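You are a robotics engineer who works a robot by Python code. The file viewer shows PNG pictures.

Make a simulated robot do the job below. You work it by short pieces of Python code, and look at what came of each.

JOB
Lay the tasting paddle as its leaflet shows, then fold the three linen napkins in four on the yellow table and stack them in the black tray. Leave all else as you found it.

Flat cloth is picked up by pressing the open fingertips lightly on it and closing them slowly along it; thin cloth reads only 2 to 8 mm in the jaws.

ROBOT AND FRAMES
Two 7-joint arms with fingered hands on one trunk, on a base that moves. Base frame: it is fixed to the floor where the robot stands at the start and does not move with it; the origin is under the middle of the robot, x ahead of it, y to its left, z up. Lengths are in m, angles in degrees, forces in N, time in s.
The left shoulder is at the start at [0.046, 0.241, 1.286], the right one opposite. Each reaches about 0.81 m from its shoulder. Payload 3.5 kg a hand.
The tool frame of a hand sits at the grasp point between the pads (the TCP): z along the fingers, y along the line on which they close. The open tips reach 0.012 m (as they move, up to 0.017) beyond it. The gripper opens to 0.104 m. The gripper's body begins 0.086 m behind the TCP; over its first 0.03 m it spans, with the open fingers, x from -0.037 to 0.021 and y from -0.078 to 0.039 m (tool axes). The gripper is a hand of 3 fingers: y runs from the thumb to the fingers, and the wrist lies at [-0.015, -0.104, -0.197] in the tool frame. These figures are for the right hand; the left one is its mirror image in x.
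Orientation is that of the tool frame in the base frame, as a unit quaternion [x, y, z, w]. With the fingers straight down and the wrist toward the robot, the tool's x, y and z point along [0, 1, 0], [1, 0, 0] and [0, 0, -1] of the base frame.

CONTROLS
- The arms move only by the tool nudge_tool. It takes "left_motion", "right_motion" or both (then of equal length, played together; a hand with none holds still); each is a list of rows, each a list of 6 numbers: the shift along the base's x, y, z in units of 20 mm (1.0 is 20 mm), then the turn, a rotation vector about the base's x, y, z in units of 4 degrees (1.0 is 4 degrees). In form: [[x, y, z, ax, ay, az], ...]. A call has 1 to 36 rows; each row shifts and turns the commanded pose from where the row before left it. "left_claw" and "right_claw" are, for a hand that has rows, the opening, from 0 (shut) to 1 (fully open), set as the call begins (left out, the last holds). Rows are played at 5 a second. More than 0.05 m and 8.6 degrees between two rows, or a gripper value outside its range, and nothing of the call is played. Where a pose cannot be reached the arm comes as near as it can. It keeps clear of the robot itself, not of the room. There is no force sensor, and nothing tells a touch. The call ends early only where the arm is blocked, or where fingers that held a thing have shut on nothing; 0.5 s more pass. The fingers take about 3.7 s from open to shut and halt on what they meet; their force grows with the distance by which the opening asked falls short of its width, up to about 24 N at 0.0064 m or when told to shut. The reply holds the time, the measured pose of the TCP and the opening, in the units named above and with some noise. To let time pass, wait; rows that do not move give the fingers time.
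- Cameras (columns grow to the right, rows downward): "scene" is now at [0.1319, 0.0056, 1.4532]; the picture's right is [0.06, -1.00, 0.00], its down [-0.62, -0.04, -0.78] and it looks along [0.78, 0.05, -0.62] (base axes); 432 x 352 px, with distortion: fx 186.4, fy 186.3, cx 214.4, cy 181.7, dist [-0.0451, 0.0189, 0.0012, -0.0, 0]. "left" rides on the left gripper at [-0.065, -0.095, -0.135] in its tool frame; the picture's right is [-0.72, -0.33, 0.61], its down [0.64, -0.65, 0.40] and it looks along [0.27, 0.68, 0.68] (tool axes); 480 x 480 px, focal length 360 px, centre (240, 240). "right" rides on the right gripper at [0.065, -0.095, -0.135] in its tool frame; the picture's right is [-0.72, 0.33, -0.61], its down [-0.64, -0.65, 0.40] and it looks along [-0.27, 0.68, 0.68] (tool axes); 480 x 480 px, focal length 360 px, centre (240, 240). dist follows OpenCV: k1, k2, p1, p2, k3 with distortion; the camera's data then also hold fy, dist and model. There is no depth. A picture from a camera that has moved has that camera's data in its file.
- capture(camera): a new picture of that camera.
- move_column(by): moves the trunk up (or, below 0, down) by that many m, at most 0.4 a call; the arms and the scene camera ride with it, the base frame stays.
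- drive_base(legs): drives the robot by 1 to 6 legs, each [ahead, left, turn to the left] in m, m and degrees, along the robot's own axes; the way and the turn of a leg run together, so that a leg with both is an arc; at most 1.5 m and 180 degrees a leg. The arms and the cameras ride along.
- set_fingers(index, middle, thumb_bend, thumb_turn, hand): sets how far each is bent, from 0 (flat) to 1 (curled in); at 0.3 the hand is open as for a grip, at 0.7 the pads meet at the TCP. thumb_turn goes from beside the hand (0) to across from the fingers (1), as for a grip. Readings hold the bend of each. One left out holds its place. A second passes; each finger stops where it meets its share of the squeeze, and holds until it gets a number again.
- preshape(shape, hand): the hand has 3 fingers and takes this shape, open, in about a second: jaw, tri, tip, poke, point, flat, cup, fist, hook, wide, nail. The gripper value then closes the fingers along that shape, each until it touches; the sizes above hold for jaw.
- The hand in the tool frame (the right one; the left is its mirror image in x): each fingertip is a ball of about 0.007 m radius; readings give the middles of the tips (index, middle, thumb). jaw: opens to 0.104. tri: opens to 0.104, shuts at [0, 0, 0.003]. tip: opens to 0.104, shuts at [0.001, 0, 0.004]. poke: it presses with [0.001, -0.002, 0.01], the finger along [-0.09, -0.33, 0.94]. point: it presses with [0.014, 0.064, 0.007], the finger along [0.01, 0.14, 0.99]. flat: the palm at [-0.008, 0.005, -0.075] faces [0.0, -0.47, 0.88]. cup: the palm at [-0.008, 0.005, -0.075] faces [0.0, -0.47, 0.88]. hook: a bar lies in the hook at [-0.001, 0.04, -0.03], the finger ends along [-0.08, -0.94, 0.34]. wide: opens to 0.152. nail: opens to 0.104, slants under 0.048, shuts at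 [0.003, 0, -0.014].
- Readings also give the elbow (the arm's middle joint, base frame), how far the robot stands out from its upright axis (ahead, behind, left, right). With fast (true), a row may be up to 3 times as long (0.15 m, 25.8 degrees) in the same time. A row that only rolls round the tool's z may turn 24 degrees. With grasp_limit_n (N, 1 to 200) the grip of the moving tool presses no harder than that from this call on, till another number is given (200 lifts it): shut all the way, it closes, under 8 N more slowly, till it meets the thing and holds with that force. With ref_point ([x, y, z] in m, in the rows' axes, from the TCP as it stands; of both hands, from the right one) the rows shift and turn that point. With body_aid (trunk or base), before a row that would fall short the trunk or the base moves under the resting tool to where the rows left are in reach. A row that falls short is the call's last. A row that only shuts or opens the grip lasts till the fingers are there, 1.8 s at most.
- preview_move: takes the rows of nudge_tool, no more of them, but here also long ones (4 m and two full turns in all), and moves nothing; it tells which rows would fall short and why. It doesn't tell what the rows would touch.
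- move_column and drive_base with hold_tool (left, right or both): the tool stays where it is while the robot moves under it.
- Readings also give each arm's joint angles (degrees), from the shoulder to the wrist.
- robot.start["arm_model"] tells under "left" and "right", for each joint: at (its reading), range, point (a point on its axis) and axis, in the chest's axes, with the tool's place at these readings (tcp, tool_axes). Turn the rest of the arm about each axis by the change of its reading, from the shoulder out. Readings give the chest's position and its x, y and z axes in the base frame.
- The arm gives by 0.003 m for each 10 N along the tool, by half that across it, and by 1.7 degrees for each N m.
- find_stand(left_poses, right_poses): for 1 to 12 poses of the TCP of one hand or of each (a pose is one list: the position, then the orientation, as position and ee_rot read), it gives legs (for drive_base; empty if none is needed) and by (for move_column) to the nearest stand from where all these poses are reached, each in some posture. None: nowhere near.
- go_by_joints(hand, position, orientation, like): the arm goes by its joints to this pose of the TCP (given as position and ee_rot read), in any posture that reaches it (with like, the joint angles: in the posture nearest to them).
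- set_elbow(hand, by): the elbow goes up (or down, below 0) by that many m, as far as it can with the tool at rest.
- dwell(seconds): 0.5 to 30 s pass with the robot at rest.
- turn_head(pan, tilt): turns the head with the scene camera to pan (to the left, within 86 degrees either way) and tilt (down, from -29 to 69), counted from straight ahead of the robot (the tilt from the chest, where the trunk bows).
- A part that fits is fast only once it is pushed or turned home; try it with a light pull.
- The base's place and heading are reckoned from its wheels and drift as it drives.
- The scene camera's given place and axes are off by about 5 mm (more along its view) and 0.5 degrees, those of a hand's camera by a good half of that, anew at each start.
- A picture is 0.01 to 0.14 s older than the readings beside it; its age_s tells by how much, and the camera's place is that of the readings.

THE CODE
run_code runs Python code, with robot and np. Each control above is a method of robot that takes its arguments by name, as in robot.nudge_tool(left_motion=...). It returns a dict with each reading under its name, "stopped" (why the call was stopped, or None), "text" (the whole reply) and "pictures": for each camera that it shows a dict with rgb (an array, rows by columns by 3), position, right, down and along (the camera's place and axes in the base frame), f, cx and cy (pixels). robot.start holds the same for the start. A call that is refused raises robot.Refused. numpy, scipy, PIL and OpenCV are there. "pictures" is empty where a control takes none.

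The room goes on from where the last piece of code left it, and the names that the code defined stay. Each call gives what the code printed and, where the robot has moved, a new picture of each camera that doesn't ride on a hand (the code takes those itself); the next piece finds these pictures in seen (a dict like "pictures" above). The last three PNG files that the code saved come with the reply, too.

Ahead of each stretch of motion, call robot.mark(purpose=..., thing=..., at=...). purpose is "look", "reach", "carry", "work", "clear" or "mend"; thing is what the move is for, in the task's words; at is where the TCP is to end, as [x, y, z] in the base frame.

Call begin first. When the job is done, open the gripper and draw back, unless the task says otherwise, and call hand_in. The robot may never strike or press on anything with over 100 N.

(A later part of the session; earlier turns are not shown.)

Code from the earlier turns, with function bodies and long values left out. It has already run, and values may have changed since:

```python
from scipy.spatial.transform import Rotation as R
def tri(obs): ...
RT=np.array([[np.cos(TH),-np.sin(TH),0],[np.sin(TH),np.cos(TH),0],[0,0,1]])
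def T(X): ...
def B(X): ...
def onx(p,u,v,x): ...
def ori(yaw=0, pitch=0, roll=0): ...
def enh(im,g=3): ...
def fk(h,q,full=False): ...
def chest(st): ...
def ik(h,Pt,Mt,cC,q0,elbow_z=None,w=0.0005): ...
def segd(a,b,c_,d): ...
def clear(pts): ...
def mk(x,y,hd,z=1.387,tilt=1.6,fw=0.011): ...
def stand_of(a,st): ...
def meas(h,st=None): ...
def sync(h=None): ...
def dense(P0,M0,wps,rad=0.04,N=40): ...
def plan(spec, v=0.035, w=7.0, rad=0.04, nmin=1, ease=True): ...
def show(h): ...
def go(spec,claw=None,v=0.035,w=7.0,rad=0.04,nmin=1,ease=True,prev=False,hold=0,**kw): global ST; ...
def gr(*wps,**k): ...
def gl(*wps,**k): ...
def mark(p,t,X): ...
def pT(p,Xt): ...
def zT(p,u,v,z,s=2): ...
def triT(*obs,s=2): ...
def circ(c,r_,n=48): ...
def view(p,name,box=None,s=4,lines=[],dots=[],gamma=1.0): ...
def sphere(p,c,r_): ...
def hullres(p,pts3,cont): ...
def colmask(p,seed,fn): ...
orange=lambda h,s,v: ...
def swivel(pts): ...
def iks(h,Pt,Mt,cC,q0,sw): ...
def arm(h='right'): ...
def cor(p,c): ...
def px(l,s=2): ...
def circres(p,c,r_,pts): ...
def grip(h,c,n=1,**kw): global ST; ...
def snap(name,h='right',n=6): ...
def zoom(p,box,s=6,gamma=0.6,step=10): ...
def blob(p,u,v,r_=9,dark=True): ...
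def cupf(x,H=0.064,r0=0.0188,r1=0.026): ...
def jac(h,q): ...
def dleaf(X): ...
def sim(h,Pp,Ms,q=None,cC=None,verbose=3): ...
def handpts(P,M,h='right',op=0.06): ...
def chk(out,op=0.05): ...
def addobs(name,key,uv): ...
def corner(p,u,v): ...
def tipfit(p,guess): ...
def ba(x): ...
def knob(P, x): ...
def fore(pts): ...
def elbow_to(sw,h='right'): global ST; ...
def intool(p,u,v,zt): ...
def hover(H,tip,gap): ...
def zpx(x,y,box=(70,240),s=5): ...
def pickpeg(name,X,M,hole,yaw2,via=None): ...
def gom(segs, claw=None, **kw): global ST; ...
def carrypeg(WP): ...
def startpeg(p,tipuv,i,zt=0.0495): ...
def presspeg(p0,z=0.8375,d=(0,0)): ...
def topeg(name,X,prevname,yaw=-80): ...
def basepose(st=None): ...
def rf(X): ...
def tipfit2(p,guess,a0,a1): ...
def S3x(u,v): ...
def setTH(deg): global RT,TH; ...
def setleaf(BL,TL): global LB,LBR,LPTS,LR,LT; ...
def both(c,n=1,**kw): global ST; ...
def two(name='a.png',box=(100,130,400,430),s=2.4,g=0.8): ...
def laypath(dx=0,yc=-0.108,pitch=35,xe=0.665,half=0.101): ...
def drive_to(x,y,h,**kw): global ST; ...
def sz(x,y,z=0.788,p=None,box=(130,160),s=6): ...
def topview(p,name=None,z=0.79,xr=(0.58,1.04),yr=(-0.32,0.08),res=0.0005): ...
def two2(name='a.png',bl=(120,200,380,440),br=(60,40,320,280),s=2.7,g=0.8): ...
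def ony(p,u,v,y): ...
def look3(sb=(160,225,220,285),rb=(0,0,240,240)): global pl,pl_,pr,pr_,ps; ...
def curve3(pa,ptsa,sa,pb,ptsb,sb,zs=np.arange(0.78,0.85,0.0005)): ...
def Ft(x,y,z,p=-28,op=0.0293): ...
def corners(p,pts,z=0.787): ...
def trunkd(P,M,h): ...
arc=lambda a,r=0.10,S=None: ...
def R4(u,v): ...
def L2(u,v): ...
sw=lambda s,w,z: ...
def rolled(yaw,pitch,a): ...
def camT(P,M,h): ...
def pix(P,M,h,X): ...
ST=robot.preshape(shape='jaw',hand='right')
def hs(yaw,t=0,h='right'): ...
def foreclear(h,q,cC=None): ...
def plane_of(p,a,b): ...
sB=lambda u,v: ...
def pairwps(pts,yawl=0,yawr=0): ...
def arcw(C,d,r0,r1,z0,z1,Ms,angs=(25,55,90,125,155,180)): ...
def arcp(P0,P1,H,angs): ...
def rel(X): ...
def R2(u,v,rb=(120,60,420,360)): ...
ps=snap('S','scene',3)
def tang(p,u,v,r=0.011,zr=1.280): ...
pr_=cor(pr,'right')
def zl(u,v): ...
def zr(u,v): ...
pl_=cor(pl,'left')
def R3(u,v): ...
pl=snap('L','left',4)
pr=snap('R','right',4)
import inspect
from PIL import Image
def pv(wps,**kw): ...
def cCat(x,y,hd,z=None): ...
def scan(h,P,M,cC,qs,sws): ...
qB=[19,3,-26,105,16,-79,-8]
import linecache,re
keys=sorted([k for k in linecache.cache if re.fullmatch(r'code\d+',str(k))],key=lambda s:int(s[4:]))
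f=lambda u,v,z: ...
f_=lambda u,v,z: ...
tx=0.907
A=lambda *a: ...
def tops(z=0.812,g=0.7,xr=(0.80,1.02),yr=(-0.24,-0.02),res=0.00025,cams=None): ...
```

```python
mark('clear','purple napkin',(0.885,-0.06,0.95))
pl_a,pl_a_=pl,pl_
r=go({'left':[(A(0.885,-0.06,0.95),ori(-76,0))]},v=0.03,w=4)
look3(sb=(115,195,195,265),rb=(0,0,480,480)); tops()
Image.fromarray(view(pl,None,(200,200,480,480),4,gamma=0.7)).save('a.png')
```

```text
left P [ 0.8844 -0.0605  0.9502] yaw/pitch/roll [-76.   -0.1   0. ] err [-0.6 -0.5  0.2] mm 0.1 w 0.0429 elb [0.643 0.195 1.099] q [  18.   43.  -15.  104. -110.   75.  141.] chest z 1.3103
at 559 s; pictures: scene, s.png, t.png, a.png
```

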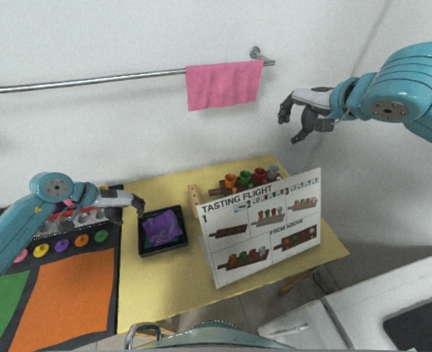

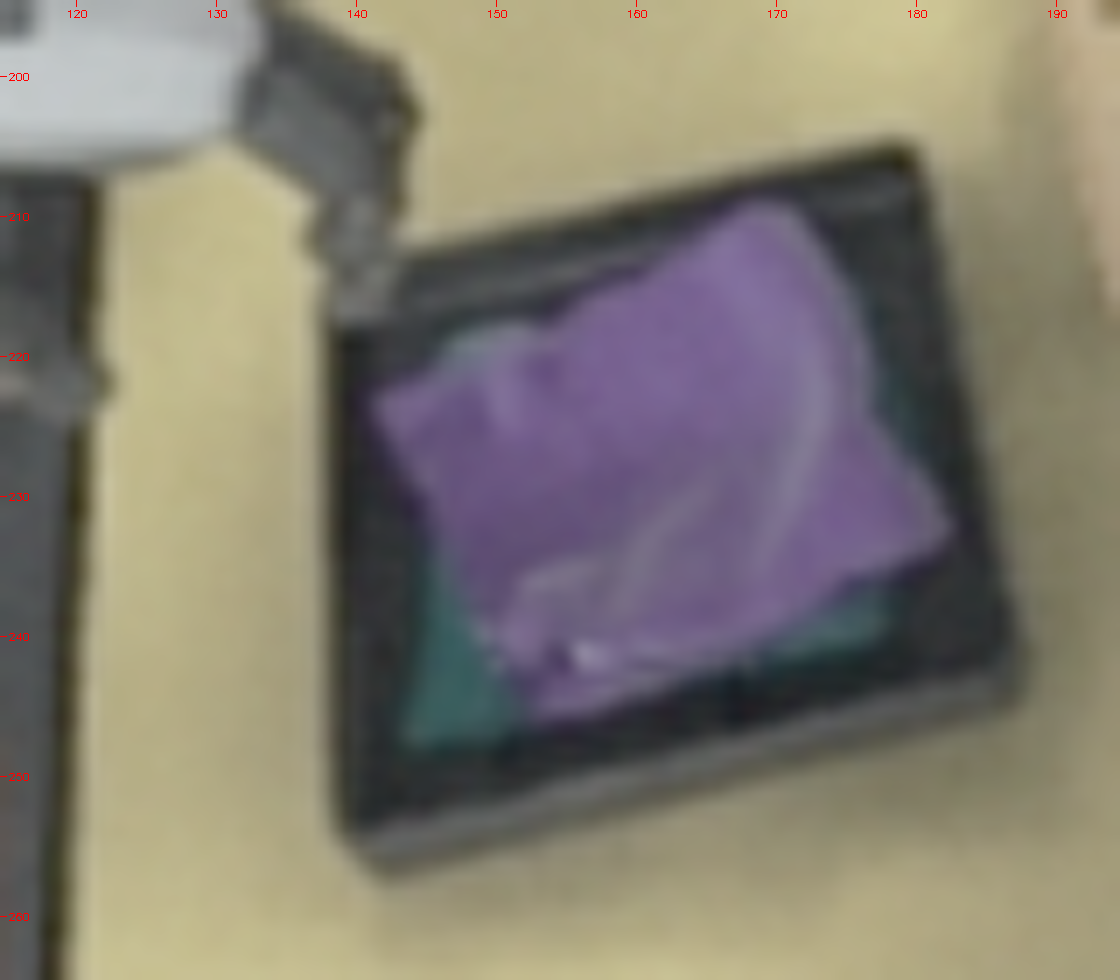

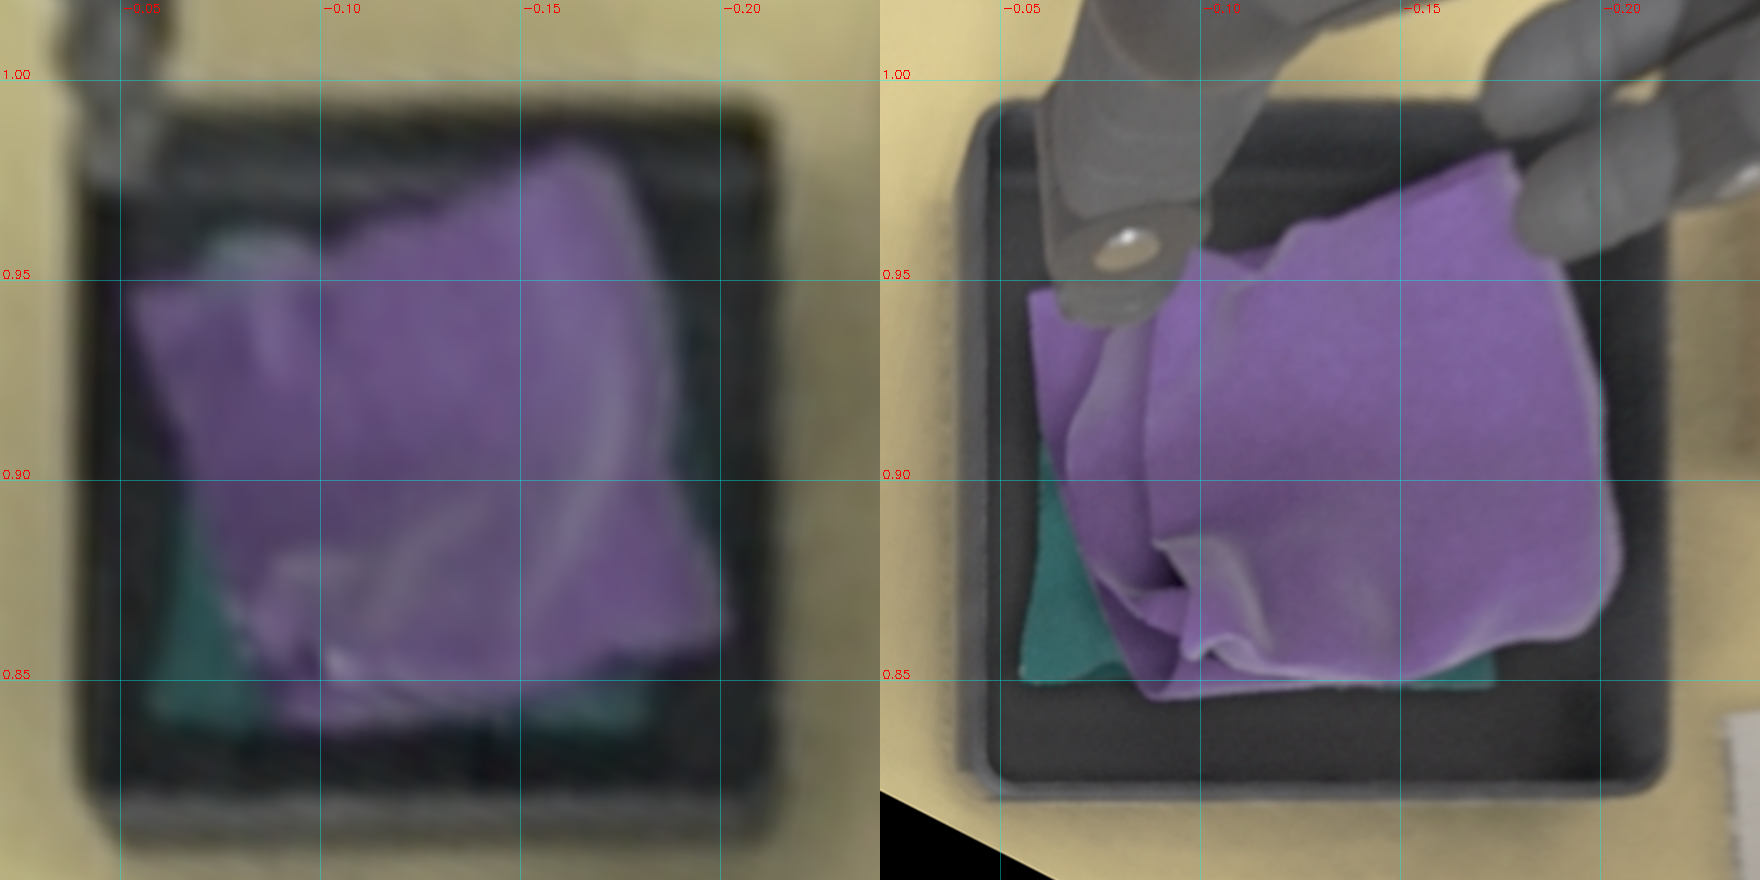

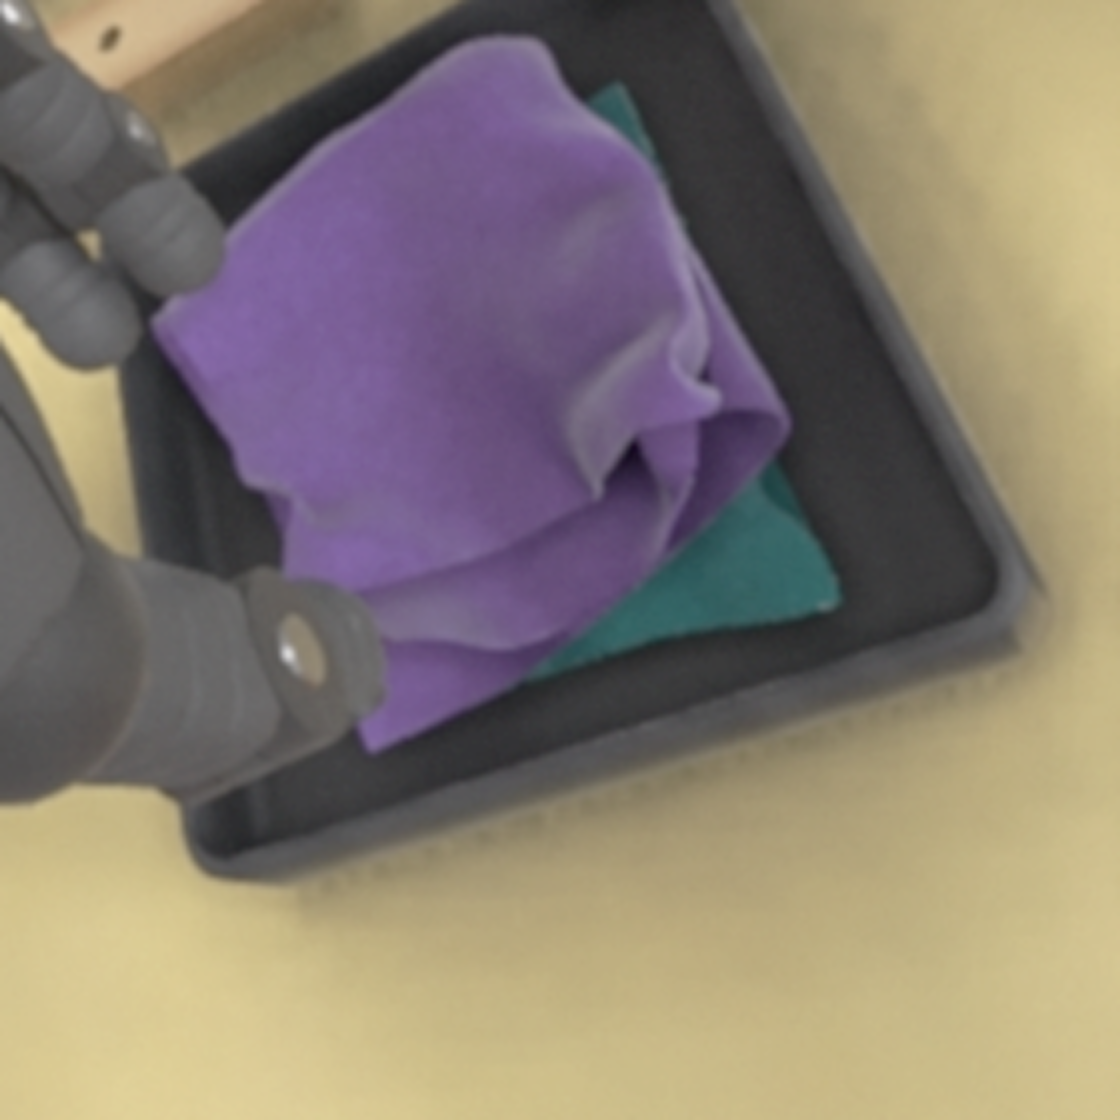

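```python
C4=lambda u,v:(200+(u+.5)/4-.5,200+(v+.5)/4-.5)
for nm,a_,b_ in [('ruck tip',(918,866),(718,405)),('Z corner',(828,901),(598,497)),('bottom tube',(957,862),(790,425)),('teal corner',(808,613),(620,85)),('back notch',(580,868),(243,482))]:
    X,e=tri([(pl_a_,*L2(*a_)),(pl_,*C4(*b_))]); print(nm,T(X).round(3),e)
for nm,a_,b_ in [('low corner',(141.3,223.5),(372,750)),('spine back',(168,209),(155,320)),('spine front',(182.3,232),(525,38)),('teal fl',(143.8,247.5),(838,605))]:
    X,e=tri([(ps,*a_),(pl_,*C4(*b_))]); print(nm,T(X).round(3),e)
```

```text
ruck tip [ 0.857 -0.096  0.812] [0.0006, 0.0006]
Z corner [ 0.892 -0.097  0.788] [0.0001, 0.0001]
bottom tube [ 0.85  -0.098  0.785] [0.0003, 0.0003]
teal corner [ 0.853 -0.187  0.79 ] [0.0003, 0.0003]
back notch [ 0.974 -0.131  0.798] [0.0012, 0.0012]
low corner [ 0.94  -0.055  0.82 ] [0.0011, 0.0011]
spine back [ 0.97  -0.164  0.83 ] [0.0009, 0.0009]
spine front [ 0.866 -0.202  0.807] [0.001, 0.001]
teal fl [ 0.851 -0.057  0.8  ] [0.0025, 0.0025]
at 559 s; pictures: none, as the robot has not moved
```

```python
Image.fromarray(zoom(ps,(170,40,290,120),12)).save('s.png')
Image.fromarray(view(pr,None,(60,0,400,240),4,gamma=0.9)).save('a.png')
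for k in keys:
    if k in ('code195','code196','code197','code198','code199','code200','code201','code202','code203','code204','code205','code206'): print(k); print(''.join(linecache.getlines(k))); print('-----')
```

```text
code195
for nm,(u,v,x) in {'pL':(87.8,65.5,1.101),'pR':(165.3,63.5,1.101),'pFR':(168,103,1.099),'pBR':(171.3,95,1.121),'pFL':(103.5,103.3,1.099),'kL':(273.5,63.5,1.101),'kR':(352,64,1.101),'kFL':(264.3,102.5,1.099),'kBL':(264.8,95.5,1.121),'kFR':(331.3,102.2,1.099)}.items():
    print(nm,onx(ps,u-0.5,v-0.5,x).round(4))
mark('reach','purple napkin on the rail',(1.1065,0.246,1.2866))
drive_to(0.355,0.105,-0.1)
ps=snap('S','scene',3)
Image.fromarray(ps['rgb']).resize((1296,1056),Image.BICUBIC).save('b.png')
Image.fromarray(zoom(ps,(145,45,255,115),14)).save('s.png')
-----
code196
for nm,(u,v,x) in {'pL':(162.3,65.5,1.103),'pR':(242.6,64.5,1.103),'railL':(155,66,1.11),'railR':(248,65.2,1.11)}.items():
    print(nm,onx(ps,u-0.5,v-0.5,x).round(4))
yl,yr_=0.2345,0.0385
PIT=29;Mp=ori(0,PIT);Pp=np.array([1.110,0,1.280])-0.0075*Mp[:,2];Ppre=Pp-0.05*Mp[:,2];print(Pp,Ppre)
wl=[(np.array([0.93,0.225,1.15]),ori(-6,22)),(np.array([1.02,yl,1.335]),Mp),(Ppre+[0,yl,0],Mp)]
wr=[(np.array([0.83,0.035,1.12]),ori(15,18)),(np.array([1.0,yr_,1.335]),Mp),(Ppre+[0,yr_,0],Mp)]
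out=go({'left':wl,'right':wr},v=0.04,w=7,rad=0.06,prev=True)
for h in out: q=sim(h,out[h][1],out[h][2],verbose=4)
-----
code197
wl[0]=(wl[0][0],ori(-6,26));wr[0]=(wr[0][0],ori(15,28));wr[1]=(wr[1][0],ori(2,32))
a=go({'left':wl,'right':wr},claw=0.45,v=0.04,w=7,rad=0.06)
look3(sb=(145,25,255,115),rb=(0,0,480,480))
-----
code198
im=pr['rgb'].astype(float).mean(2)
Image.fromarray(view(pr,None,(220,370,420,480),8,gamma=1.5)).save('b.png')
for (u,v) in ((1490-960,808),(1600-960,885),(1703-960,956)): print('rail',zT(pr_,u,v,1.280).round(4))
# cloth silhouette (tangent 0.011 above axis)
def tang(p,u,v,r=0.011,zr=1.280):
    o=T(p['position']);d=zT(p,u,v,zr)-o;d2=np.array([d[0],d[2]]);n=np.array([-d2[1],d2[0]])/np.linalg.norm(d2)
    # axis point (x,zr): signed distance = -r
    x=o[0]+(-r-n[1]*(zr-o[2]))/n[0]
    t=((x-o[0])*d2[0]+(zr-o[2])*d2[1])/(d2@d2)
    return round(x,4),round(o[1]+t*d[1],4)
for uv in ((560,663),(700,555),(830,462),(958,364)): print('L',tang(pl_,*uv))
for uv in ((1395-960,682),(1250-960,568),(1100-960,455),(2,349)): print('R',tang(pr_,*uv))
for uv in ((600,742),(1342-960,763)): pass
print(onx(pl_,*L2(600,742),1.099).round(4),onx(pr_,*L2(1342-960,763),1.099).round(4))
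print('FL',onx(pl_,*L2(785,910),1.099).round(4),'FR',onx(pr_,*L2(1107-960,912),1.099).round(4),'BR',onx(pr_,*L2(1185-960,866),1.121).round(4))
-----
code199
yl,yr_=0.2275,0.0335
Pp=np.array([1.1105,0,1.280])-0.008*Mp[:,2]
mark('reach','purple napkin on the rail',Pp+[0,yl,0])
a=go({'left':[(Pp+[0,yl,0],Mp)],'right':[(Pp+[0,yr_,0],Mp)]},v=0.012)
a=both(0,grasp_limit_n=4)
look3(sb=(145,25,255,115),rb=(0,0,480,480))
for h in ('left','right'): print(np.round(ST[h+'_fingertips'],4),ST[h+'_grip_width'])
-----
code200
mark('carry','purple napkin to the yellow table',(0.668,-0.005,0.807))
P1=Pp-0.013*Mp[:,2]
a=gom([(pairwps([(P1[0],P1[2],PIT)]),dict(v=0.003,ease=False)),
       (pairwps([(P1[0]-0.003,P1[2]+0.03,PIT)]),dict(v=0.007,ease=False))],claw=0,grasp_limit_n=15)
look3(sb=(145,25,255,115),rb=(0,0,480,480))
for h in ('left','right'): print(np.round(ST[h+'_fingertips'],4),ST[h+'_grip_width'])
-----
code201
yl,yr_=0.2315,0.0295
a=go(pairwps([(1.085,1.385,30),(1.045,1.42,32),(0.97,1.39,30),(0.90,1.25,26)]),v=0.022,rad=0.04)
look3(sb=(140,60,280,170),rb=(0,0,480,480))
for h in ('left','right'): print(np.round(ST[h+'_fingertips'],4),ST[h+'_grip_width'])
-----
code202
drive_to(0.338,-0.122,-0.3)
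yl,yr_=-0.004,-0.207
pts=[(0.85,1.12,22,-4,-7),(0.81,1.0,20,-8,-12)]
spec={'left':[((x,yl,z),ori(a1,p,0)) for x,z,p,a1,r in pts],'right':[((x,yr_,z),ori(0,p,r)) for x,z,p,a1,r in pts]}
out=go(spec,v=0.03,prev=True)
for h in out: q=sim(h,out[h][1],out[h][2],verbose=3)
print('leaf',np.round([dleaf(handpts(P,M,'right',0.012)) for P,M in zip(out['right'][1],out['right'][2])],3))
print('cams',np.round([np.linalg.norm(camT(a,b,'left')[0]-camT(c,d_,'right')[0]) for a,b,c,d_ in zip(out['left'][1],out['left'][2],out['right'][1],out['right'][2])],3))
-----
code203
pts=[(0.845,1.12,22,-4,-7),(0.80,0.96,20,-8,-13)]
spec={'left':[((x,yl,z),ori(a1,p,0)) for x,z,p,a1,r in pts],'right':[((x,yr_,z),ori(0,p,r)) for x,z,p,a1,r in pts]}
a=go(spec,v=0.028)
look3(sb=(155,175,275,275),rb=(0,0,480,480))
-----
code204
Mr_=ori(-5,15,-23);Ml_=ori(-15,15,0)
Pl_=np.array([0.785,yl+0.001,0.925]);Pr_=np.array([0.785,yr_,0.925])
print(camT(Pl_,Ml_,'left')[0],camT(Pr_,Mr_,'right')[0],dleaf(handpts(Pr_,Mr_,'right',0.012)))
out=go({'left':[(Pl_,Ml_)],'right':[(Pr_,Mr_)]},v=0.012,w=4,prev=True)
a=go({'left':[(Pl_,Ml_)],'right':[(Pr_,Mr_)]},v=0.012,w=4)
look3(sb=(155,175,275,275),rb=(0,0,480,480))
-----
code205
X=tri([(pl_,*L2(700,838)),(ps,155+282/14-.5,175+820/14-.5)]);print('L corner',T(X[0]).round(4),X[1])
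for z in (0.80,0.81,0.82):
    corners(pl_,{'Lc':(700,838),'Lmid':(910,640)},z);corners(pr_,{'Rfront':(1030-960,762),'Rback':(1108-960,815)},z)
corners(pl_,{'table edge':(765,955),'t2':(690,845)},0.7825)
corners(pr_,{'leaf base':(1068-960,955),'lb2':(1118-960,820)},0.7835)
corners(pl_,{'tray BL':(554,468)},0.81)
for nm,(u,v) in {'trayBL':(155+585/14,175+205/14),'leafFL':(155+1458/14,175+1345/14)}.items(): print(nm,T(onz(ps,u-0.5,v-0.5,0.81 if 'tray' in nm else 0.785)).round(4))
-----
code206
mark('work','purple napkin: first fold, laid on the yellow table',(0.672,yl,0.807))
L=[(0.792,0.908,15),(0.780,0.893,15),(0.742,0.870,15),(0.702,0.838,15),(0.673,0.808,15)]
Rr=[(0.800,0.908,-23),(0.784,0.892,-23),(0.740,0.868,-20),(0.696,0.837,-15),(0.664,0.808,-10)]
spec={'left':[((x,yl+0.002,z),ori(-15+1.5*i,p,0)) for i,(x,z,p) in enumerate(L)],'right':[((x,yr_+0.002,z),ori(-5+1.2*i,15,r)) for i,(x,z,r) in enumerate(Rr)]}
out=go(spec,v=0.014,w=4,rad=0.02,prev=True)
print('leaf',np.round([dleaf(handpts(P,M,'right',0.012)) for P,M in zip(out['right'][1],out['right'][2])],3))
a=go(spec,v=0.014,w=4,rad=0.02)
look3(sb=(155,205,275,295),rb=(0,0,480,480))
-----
at 559 s; pictures: s.png, a.png
```

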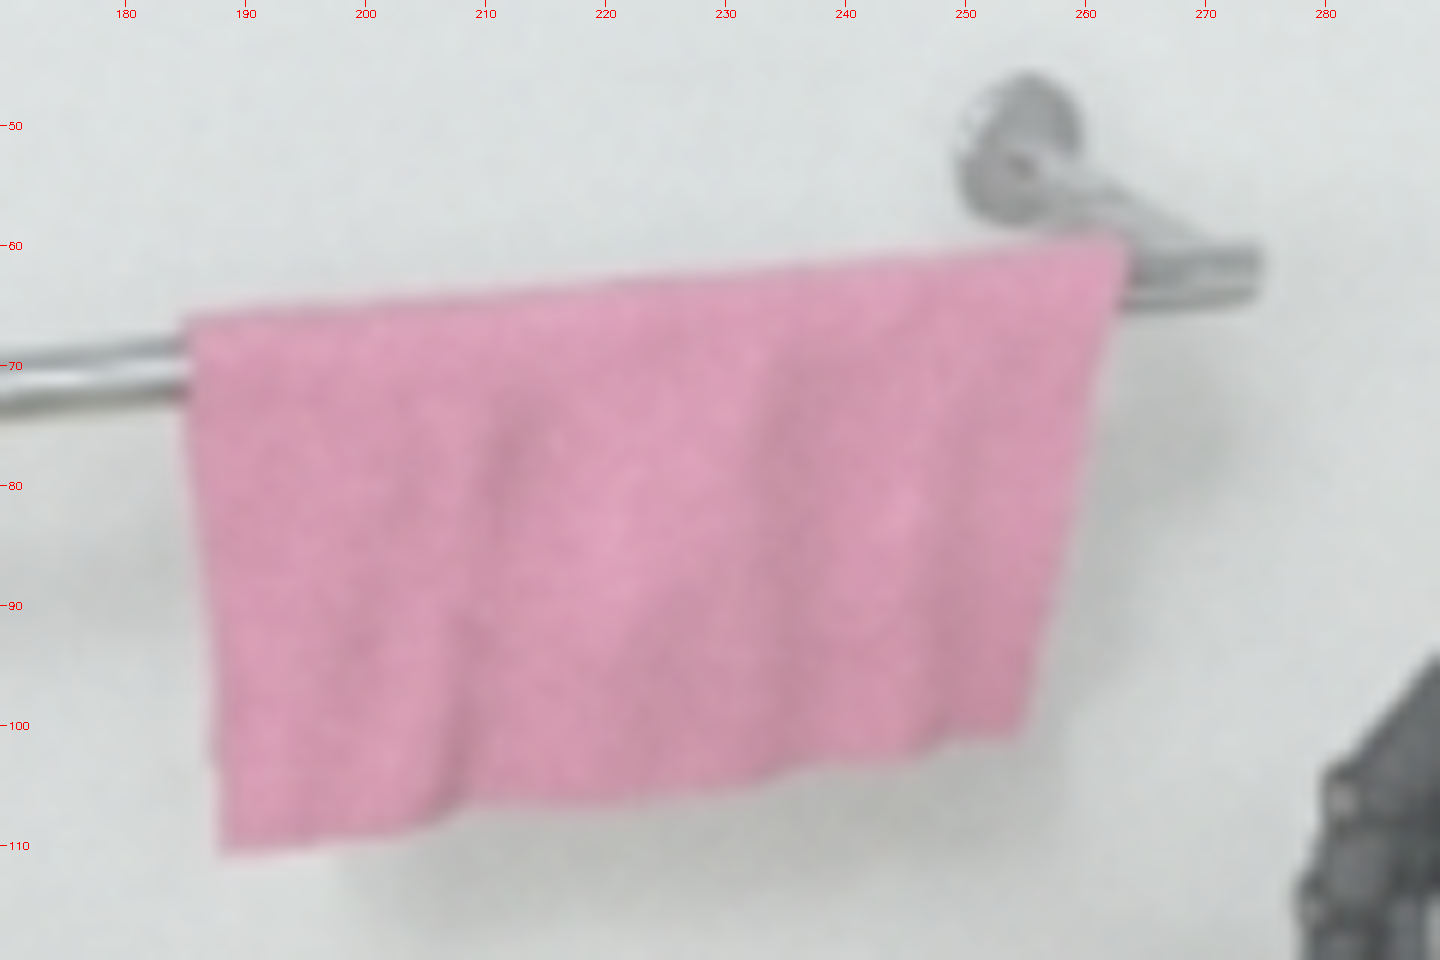

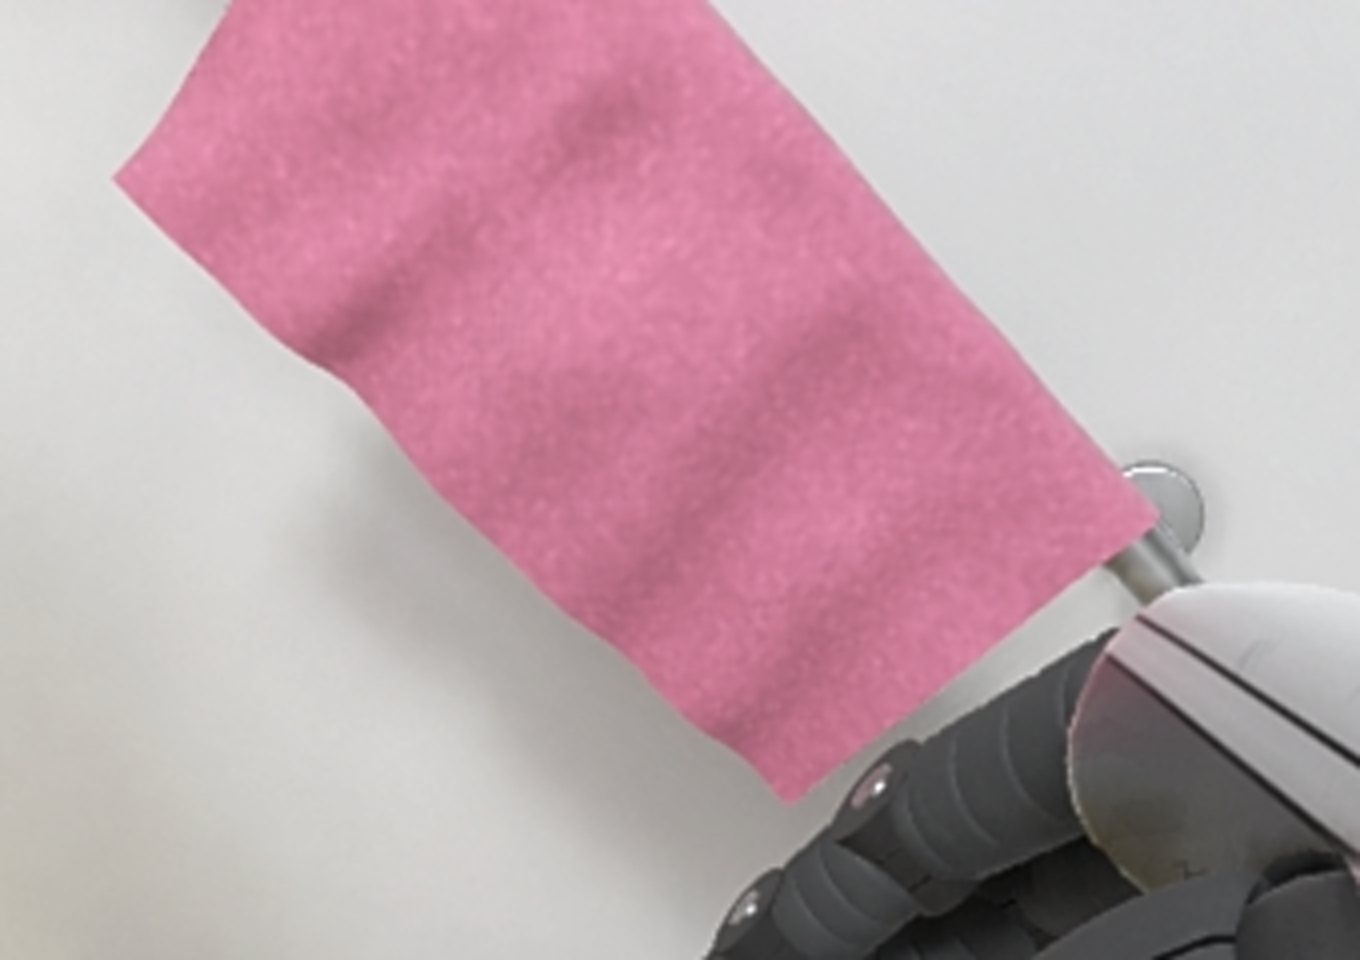

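```python
D4=lambda u,v:(60+(u+.5)/4-.5,(v+.5)/4-.5)
for nm,(u,v,x) in {'L':(185.2,70,1.103),'R':(263.3,62.5,1.103),'FL':(188,110.7,1.099),'FR':(254.7,101,1.099),'BL':(187.2,103,1.121),'rail end':(274.7,62,1.11)}.items(): print(nm,onx(ps,u,v,x).round(4))
for nm,(u,v,x) in {'R':(1135,541,1.100),'FL':(113,179,1.099),'FR':(790,804,1.099)}.items(): print('hand',nm,onx(pr_,*D4(u,v),x).round(4))
for nm,a_,b_ in [('FL',(188,110.7),(113,179)),('FR',(254.7,101),(790,804))]:
    X,e=tri([(ps,*a_),(pr_,*D4(*b_))]); print(nm,T(X).round(3),e)
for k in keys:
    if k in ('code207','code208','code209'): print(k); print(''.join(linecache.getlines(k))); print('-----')
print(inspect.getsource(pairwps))
Mp=ori(0,29)
for P,M in [((1.03,-0.338,1.35),ori(-4,29)),((0.95,-0.25,1.30),ori(-10,25)),((0.90,-0.15,1.25),ori(-20,20)),((0.85,-0.05,1.15),ori(-30,15))]:
    scan('left',P,M,chest(ST),[qB],[-60,-40])
```

```text
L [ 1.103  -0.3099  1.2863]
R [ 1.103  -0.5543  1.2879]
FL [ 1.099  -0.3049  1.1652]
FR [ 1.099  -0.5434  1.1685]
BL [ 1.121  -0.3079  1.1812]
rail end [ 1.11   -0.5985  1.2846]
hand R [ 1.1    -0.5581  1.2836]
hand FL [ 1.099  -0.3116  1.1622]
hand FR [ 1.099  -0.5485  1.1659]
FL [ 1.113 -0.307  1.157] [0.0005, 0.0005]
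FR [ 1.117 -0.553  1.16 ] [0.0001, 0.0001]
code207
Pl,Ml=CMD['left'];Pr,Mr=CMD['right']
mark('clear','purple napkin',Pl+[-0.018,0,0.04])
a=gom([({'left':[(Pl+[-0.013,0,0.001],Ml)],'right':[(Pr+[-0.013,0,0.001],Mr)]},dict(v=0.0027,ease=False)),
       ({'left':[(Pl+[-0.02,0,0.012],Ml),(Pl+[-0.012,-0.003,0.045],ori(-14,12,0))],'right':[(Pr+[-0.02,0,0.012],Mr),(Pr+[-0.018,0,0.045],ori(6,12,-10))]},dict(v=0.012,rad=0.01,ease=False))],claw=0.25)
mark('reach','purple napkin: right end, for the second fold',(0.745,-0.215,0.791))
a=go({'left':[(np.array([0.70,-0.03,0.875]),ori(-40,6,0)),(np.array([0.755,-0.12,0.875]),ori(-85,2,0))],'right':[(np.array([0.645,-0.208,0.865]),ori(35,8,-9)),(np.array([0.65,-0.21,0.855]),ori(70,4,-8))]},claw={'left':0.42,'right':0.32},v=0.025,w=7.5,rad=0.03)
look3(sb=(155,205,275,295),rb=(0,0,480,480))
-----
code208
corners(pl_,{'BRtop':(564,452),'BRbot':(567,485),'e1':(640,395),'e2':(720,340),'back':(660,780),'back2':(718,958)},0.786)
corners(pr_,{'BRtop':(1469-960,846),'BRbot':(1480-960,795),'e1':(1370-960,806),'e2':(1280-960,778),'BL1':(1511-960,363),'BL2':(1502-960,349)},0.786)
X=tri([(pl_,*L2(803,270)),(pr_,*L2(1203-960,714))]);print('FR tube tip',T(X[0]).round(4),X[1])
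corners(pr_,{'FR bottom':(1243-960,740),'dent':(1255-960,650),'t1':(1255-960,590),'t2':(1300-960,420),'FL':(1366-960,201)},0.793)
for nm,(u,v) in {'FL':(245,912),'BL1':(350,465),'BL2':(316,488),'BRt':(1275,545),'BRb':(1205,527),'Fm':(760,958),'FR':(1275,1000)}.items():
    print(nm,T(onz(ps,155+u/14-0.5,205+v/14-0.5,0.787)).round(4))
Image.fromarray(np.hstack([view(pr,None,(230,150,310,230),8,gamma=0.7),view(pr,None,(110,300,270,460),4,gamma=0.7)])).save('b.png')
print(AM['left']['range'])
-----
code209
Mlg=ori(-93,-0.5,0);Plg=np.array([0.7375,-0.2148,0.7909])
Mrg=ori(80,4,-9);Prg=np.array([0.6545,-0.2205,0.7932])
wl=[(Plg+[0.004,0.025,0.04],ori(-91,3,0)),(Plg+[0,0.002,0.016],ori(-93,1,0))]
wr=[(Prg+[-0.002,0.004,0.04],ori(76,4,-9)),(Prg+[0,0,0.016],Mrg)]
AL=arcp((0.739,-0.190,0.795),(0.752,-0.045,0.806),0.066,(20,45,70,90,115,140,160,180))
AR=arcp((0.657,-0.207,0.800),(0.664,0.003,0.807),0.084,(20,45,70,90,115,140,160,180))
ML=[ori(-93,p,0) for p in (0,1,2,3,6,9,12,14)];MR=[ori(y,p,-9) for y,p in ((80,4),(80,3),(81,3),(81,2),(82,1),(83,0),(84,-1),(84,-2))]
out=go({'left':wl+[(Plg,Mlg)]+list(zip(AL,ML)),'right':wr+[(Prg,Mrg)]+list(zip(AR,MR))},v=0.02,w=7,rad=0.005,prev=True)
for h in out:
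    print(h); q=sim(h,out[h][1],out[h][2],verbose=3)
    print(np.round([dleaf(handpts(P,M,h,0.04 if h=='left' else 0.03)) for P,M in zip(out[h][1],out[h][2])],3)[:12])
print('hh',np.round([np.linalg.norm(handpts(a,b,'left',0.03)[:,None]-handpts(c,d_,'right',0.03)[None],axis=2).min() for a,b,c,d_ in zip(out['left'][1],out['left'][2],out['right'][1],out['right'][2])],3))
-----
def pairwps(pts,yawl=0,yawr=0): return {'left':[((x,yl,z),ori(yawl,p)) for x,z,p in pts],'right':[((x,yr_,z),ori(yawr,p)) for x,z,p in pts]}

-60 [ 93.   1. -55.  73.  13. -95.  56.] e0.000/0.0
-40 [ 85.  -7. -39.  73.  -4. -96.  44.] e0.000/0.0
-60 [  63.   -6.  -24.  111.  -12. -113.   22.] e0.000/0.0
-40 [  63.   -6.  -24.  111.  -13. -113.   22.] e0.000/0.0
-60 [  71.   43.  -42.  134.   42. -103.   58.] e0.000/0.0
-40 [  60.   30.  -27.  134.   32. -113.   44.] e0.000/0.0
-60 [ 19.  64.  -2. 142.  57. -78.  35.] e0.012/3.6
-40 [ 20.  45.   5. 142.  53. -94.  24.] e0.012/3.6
at 559 s; pictures: none, as the robot has not moved
```

```python
def jpath(h,qa,qb,n=12,pr_it=True):
    c,C=chest(ST);res=[]
    for t in np.linspace(0,1,n+1):
        q=(1-t)*np.array(qa)+t*np.array(qb)
        P,M,pts=fk(h,q,True);P=C@P+c;M=C@M;pts=(C@pts.T).T+c
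        hp=handpts(P,M,h,0.04)
        drail=np.hypot(hp[:,0]-1.11,hp[:,2]-1.28).min()
        oh='right' if h=='left' else 'left'
        dr=np.linalg.norm(hp[:,None]-handpts(*meas(oh),oh,0.04)[None],axis=2).min()
        if pr_it: print('%.2f'%t,P.round(3),'leaf %.3f rail %.3f maxx %.3f minz %.3f other %.3f'%(dleaf(hp),drail,hp[:,0].max(),hp[:,2].min(),dr),'elb',pts[3].round(2))
qa=np.array(ST['left_joint angles'])
for P,M,sw in [((0.96,-0.27,1.31),ori(-8,22),-50),((0.90,-0.17,1.25),ori(-15,15),-60),((0.86,-0.12,1.12),ori(-15,10),-55)]:
    s=iks('left',A(*P),M,chest(ST),np.array([70,20,-40,110,20,-100,50.]),sw); print(P,s[0].round(),s[1],s[2])
    jpath('left',qa,s[0],8)
```

```text
(0.96, -0.27, 1.31) [  81.   10.  -45.  102.   16. -113.   51.] 4.128222453940989e-08 2.146993802498153e-05
0.00 [ 0.884 -0.06   0.95 ] leaf 0.168 rail 0.228 maxx 0.930 minz 0.945 other 0.419 elb [0.64 0.19 1.1 ]
0.12 [ 0.934 -0.179  1.061] leaf 0.122 rail 0.192 maxx 0.958 minz 1.034 other 0.311 elb [0.67 0.17 1.1 ]
0.25 [ 0.97  -0.24   1.201] leaf 0.191 rail 0.127 maxx 0.990 minz 1.161 other 0.237 elb [0.7  0.14 1.1 ]
0.38 [ 1.003 -0.248  1.323] leaf 0.222 rail 0.088 maxx 1.022 minz 1.194 other 0.268 elb [0.72 0.11 1.12]
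0.50 [ 1.039 -0.233  1.395] leaf 0.262 rail 0.093 maxx 1.059 minz 1.236 other 0.276 elb [0.75 0.08 1.14]
0.62 [ 1.067 -0.228  1.412] leaf 0.276 rail 0.096 maxx 1.092 minz 1.283 other 0.251 elb [0.77 0.05 1.16]
0.75 [ 1.069 -0.245  1.388] leaf 0.308 rail 0.084 maxx 1.099 minz 1.333 other 0.225 elb [0.79 0.03 1.19]
0.88 [ 1.032 -0.268  1.347] leaf 0.333 rail 0.092 maxx 1.068 minz 1.312 other 0.195 elb [ 0.8  -0.    1.23]
1.00 [ 0.96 -0.27  1.31] leaf 0.276 rail 0.116 maxx 1.001 minz 1.290 other 0.170 elb [ 0.8  -0.03  1.26]
(0.9, -0.17, 1.25) [  76.   36.  -46.  128.   42. -111.   62.] 8.435346582010395e-08 1.8619431502275177e-05
0.00 [ 0.884 -0.06   0.95 ] leaf 0.168 rail 0.228 maxx 0.930 minz 0.945 other 0.419 elb [0.64 0.19 1.1 ]
0.12 [ 0.916 -0.174  1.072] leaf 0.113 rail 0.199 maxx 0.940 minz 1.045 other 0.312 elb [0.67 0.18 1.11]
0.25 [ 0.932 -0.229  1.217] leaf 0.180 rail 0.161 maxx 0.952 minz 1.177 other 0.243 elb [0.69 0.17 1.12]
0.38 [ 0.949 -0.231  1.337] leaf 0.254 rail 0.144 maxx 0.969 minz 1.212 other 0.263 elb [0.71 0.16 1.13]
0.50 [ 0.976 -0.214  1.403] leaf 0.294 rail 0.146 maxx 1.001 minz 1.249 other 0.286 elb [0.73 0.15 1.15]
0.62 [ 1.001 -0.205  1.409] leaf 0.308 rail 0.138 maxx 1.032 minz 1.288 other 0.282 elb [0.75 0.14 1.17]
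0.75 [ 1.002 -0.21   1.368] leaf 0.330 rail 0.128 maxx 1.038 minz 1.326 other 0.268 elb [0.77 0.13 1.2 ]
0.88 [ 0.965 -0.207  1.305] leaf 0.276 rail 0.110 maxx 1.006 minz 1.272 other 0.244 elb [0.78 0.12 1.22]
1.00 [ 0.9  -0.17  1.25] leaf 0.222 rail 0.168 maxx 0.944 minz 1.235 other 0.231 elb [0.79 0.11 1.25]
(0.86, -0.12, 1.12) [  44.   44.  -38.  142.   29. -105.   59.] 0.0002919331961531929 0.07058418124794134
0.00 [ 0.884 -0.06   0.95 ] leaf 0.168 rail 0.228 maxx 0.930 minz 0.945 other 0.419 elb [0.64 0.19 1.1 ]
0.12 [ 0.902 -0.162  1.049] leaf 0.100 rail 0.218 maxx 0.926 minz 1.023 other 0.328 elb [0.65 0.19 1.1 ]
0.25 [ 0.91  -0.214  1.167] leaf 0.138 rail 0.196 maxx 0.931 minz 1.128 other 0.252 elb [0.66 0.19 1.11]
0.38 [ 0.925 -0.219  1.265] leaf 0.215 rail 0.166 maxx 0.946 minz 1.168 other 0.257 elb [0.67 0.18 1.11]
0.50 [ 0.95  -0.199  1.316] leaf 0.246 rail 0.150 maxx 0.975 minz 1.187 other 0.290 elb [0.68 0.18 1.12]
0.62 [ 0.973 -0.179  1.31 ] leaf 0.265 rail 0.121 maxx 1.004 minz 1.208 other 0.290 elb [0.69 0.18 1.13]
0.75 [ 0.973 -0.168  1.257] leaf 0.245 rail 0.101 maxx 1.009 minz 1.216 other 0.277 elb [0.7  0.17 1.13]
0.88 [ 0.933 -0.156  1.183] leaf 0.178 rail 0.157 maxx 0.974 minz 1.153 other 0.268 elb [0.71 0.17 1.14]
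1.00 [ 0.86 -0.12  1.12] leaf 0.157 rail 0.226 maxx 0.905 minz 1.108 other 0.279 elb [0.72 0.17 1.15]
at 559 s; pictures: none, as the robot has not moved
```

```python
Pj,Mj=A(0.97,-0.31,1.35),ori(-4,20)
s=iks('left',Pj,Mj,chest(ST),np.array([70,20,-40,110,20,-100,50.]),-55); print(s[0].round(),s[1],s[2])
jpath('left',qa,s[0],10)
```

```text
[  92.    2.  -48.   84.   18. -111.   54.] 1.0549948209252832e-07 4.1767955456247915e-05
0.00 [ 0.884 -0.06   0.95 ] leaf 0.168 rail 0.228 maxx 0.930 minz 0.945 other 0.419 elb [0.64 0.19 1.1 ]
0.10 [ 0.931 -0.162  1.035] leaf 0.122 rail 0.200 maxx 0.957 minz 1.011 other 0.330 elb [0.67 0.17 1.1 ]
0.20 [ 0.97  -0.228  1.145] leaf 0.164 rail 0.141 maxx 0.993 minz 1.109 other 0.251 elb [0.69 0.14 1.1 ]
0.30 [ 1.005 -0.256  1.256] leaf 0.200 rail 0.085 maxx 1.026 minz 1.175 other 0.245 elb [0.72 0.11 1.11]
0.40 [ 1.039 -0.258  1.344] leaf 0.243 rail 0.061 maxx 1.060 minz 1.208 other 0.273 elb [0.74 0.09 1.13]
0.50 [ 1.071 -0.252  1.4  ] leaf 0.266 rail 0.082 maxx 1.094 minz 1.248 other 0.263 elb [0.76 0.06 1.15]
0.60 [ 1.095 -0.254  1.422] leaf 0.283 rail 0.098 maxx 1.121 minz 1.293 other 0.239 elb [0.78 0.03 1.18]
0.70 [ 1.102 -0.269  1.417] leaf 0.314 rail 0.094 maxx 1.131 minz 1.340 other 0.221 elb [0.79 0.   1.21]
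0.80 [ 1.083 -0.293  1.395] leaf 0.354 rail 0.089 maxx 1.116 minz 1.356 other 0.199 elb [ 0.8  -0.02  1.25]
0.90 [ 1.037 -0.311  1.369] leaf 0.357 rail 0.108 maxx 1.074 minz 1.338 other 0.173 elb [ 0.8  -0.05  1.28]
1.00 [ 0.97 -0.31  1.35] leaf 0.318 rail 0.127 maxx 1.011 minz 1.332 other 0.160 elb [ 0.8  -0.07  1.32]
at 559 s; pictures: none, as the robot has not moved
```

```python
Pj,Mj=A(0.94,-0.245,1.30),ori(-8,18)
s=iks('left',Pj,Mj,chest(ST),np.array([70,20,-40,110,20,-100,50.]),-58); print(s[0].round(),s[1],s[2])
jpath('left',qa,s[0],10)
yl,yr_=-0.336,-0.536
Pp=np.array([1.1105,0,1.280])-0.012*Mp[:,2];Ppre=Pp-0.048*Mp[:,2];print(Pp,Ppre)
mark('reach','pink napkin on the rail',Pp+[0,yl,0])
try:
    ST=robot.go_by_joints(hand='left',position=B(Pj).tolist(),orientation=R.from_matrix(RT@Mj).as_quat().tolist(),like=s[0].tolist())
    print(ST['stopped']); sync(); show('left')
    wl=[(A(1.02,-0.315,1.345),ori(-3,26)),(Ppre+[0,yl,0],Mp)]
    wr=[(A(0.98,yr_,1.335),ori(0,28)),(Ppre+[0,yr_,0],Mp)]
    out=go({'left':wl,'right':wr},v=0.035,w=5,rad=0.06,prev=True)
    for h in out: q=sim(h,out[h][1],out[h][2],verbose=3)
except robot.Refused as e: print('refused',e)
```

```text
[  88.   20.  -54.  108.   33. -113.   63.] 4.962500245429372e-06 0.00214240299800358
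0.00 [ 0.884 -0.06   0.95 ] leaf 0.168 rail 0.228 maxx 0.930 minz 0.945 other 0.419 elb [0.64 0.19 1.1 ]
0.10 [ 0.92  -0.162  1.041] leaf 0.112 rail 0.203 maxx 0.945 minz 1.017 other 0.328 elb [0.67 0.18 1.1 ]
0.20 [ 0.944 -0.226  1.155] leaf 0.149 rail 0.161 maxx 0.966 minz 1.118 other 0.244 elb [0.69 0.16 1.11]
0.30 [ 0.965 -0.253  1.266] leaf 0.214 rail 0.126 maxx 0.986 minz 1.185 other 0.234 elb [0.71 0.14 1.12]
0.40 [ 0.989 -0.253  1.353] leaf 0.251 rail 0.110 maxx 1.011 minz 1.216 other 0.256 elb [0.74 0.12 1.14]
0.50 [ 1.016 -0.245  1.405] leaf 0.274 rail 0.116 maxx 1.042 minz 1.251 other 0.272 elb [0.76 0.1  1.15]
0.60 [ 1.04  -0.244  1.42 ] leaf 0.287 rail 0.117 maxx 1.070 minz 1.289 other 0.264 elb [0.77 0.09 1.18]
0.70 [ 1.049 -0.254  1.405] leaf 0.311 rail 0.108 maxx 1.082 minz 1.328 other 0.249 elb [0.79 0.07 1.2 ]
0.80 [ 1.034 -0.267  1.371] leaf 0.337 rail 0.109 maxx 1.071 minz 1.331 other 0.228 elb [0.8  0.05 1.23]
0.90 [ 0.996 -0.268  1.331] leaf 0.304 rail 0.097 maxx 1.035 minz 1.300 other 0.209 elb [0.81 0.04 1.26]
1.00 [ 0.94  -0.245  1.3  ] leaf 0.262 rail 0.131 maxx 0.982 minz 1.283 other 0.179 elb [0.81 0.02 1.3 ]
[1.1047 0.     1.2905] [1.0814 0.     1.3325]
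None
left P [ 0.9402 -0.2454  1.2999] yaw/pitch/roll [-8.1 17.9  0.2] err [0. 0. 0.] mm 0.0 w 0.0429 elb [0.809 0.04  1.328] q [  94.   24.  -62.  107.   41. -108.   70.] chest z 1.3105
10 every row is in reach
left fingertips at the last pose, as now bent (base frame): [[1.107, 0.346, 1.343], [1.097, 0.36, 1.343], [1.061, 0.322, 1.315]]
right fingertips at the last pose, as now bent (base frame): [[1.215, 0.191, 1.344], [1.225, 0.178, 1.345], [1.174, 0.156, 1.315]]
0 [ 0.94  -0.245  1.3  ] [  94.   24.  -63.  107.   41. -108.   70.] err 0.000 sw -72 elb [0.81 0.04 1.33] leaf: fore 0.401 hand 0.292 cam 0.364
3 [ 0.975 -0.276  1.32 ] [  98.   18.  -65.   96.   36. -103.   68.] err 0.000 sw -74 elb [0.81 0.01 1.34] leaf: fore 0.396 hand 0.325 cam 0.376
6 [ 1.019 -0.311  1.34 ] [101.  10. -68.  79.  30. -96.  66.] err 0.000 sw -76 elb [ 0.8  -0.03  1.36] leaf: fore 0.390 hand 0.365 cam 0.389
9 [ 1.075 -0.334  1.334] [101.   2. -71.  59.  26. -84.  65.] err 0.000 sw -77 elb [ 0.79 -0.07  1.36] leaf: fore 0.373 hand 0.390 cam 0.387
10 [ 1.081 -0.336  1.332] [101.   1. -71.  56.  25. -83.  64.] err 0.000 sw -77 elb [ 0.79 -0.08  1.36] leaf: fore 0.371 hand 0.393 cam 0.386
0 [ 0.846 -0.514  1.21 ] [ 79.  55. -62. 123.  51. -72.  50.] err 0.000 sw 74 elb [ 0.5  -0.71  1.28] leaf: fore 0.356 hand 0.177 cam 0.294
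3 [ 0.905 -0.524  1.265] [ 85.  47. -60. 109.  52. -69.  43.] err 0.000 sw 70 elb [ 0.53 -0.7   1.29] leaf: fore 0.367 hand 0.245 cam 0.323
6 [ 0.979 -0.534  1.324] [ 92.  37. -60.  88.  53. -64.  34.] err 0.000 sw 67 elb [ 0.58 -0.66  1.32] leaf: fore 0.368 hand 0.329 cam 0.365
9 [ 1.07  -0.536  1.333] [ 96.  20. -61.  55.  55. -53.  18.] err 0.000 sw 64 elb [ 0.63 -0.6   1.34] leaf: fore 0.355 hand 0.386 cam 0.384
10 [ 1.081 -0.536  1.332] [ 97.  17. -61.  50.  56. -51.  15.] err 0.000 sw 63 elb [ 0.64 -0.58  1.34] leaf: fore 0.356 hand 0.391 cam 0.386
at 564 s; pictures: scene
```

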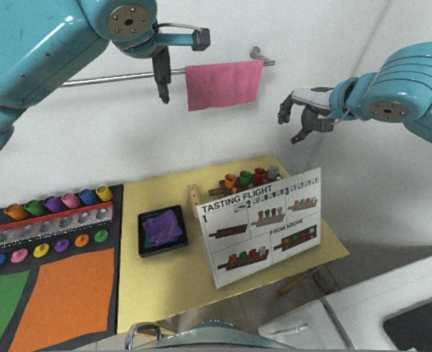

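```python
r=go({'left':wl,'right':wr},v=0.035,w=5,rad=0.06,claw=0.45)
look3(sb=(165,25,285,115),rb=(0,0,480,480))
```

```text
left P [ 1.081  -0.3361  1.3323] yaw/pitch/roll [ 0.2 29.  -0.2] err [-0.4 -0.1 -0.2] mm 0.3 w 0.0462 elb [ 0.787 -0.082  1.357] q [101.   0. -70.  56.  24. -83.  64.] chest z 1.3095
right P [ 1.081  -0.5361  1.333 ] yaw/pitch/roll [ 0.  28.9  0.1] err [-0.4 -0.1  0.5] mm 0.2 w 0.0467 elb [ 0.64  -0.582  1.343] q [ 97.  17. -60.  49.  56. -51.  15.] chest z 1.3095
at 566 s; pictures: scene, s.png, a.png
```

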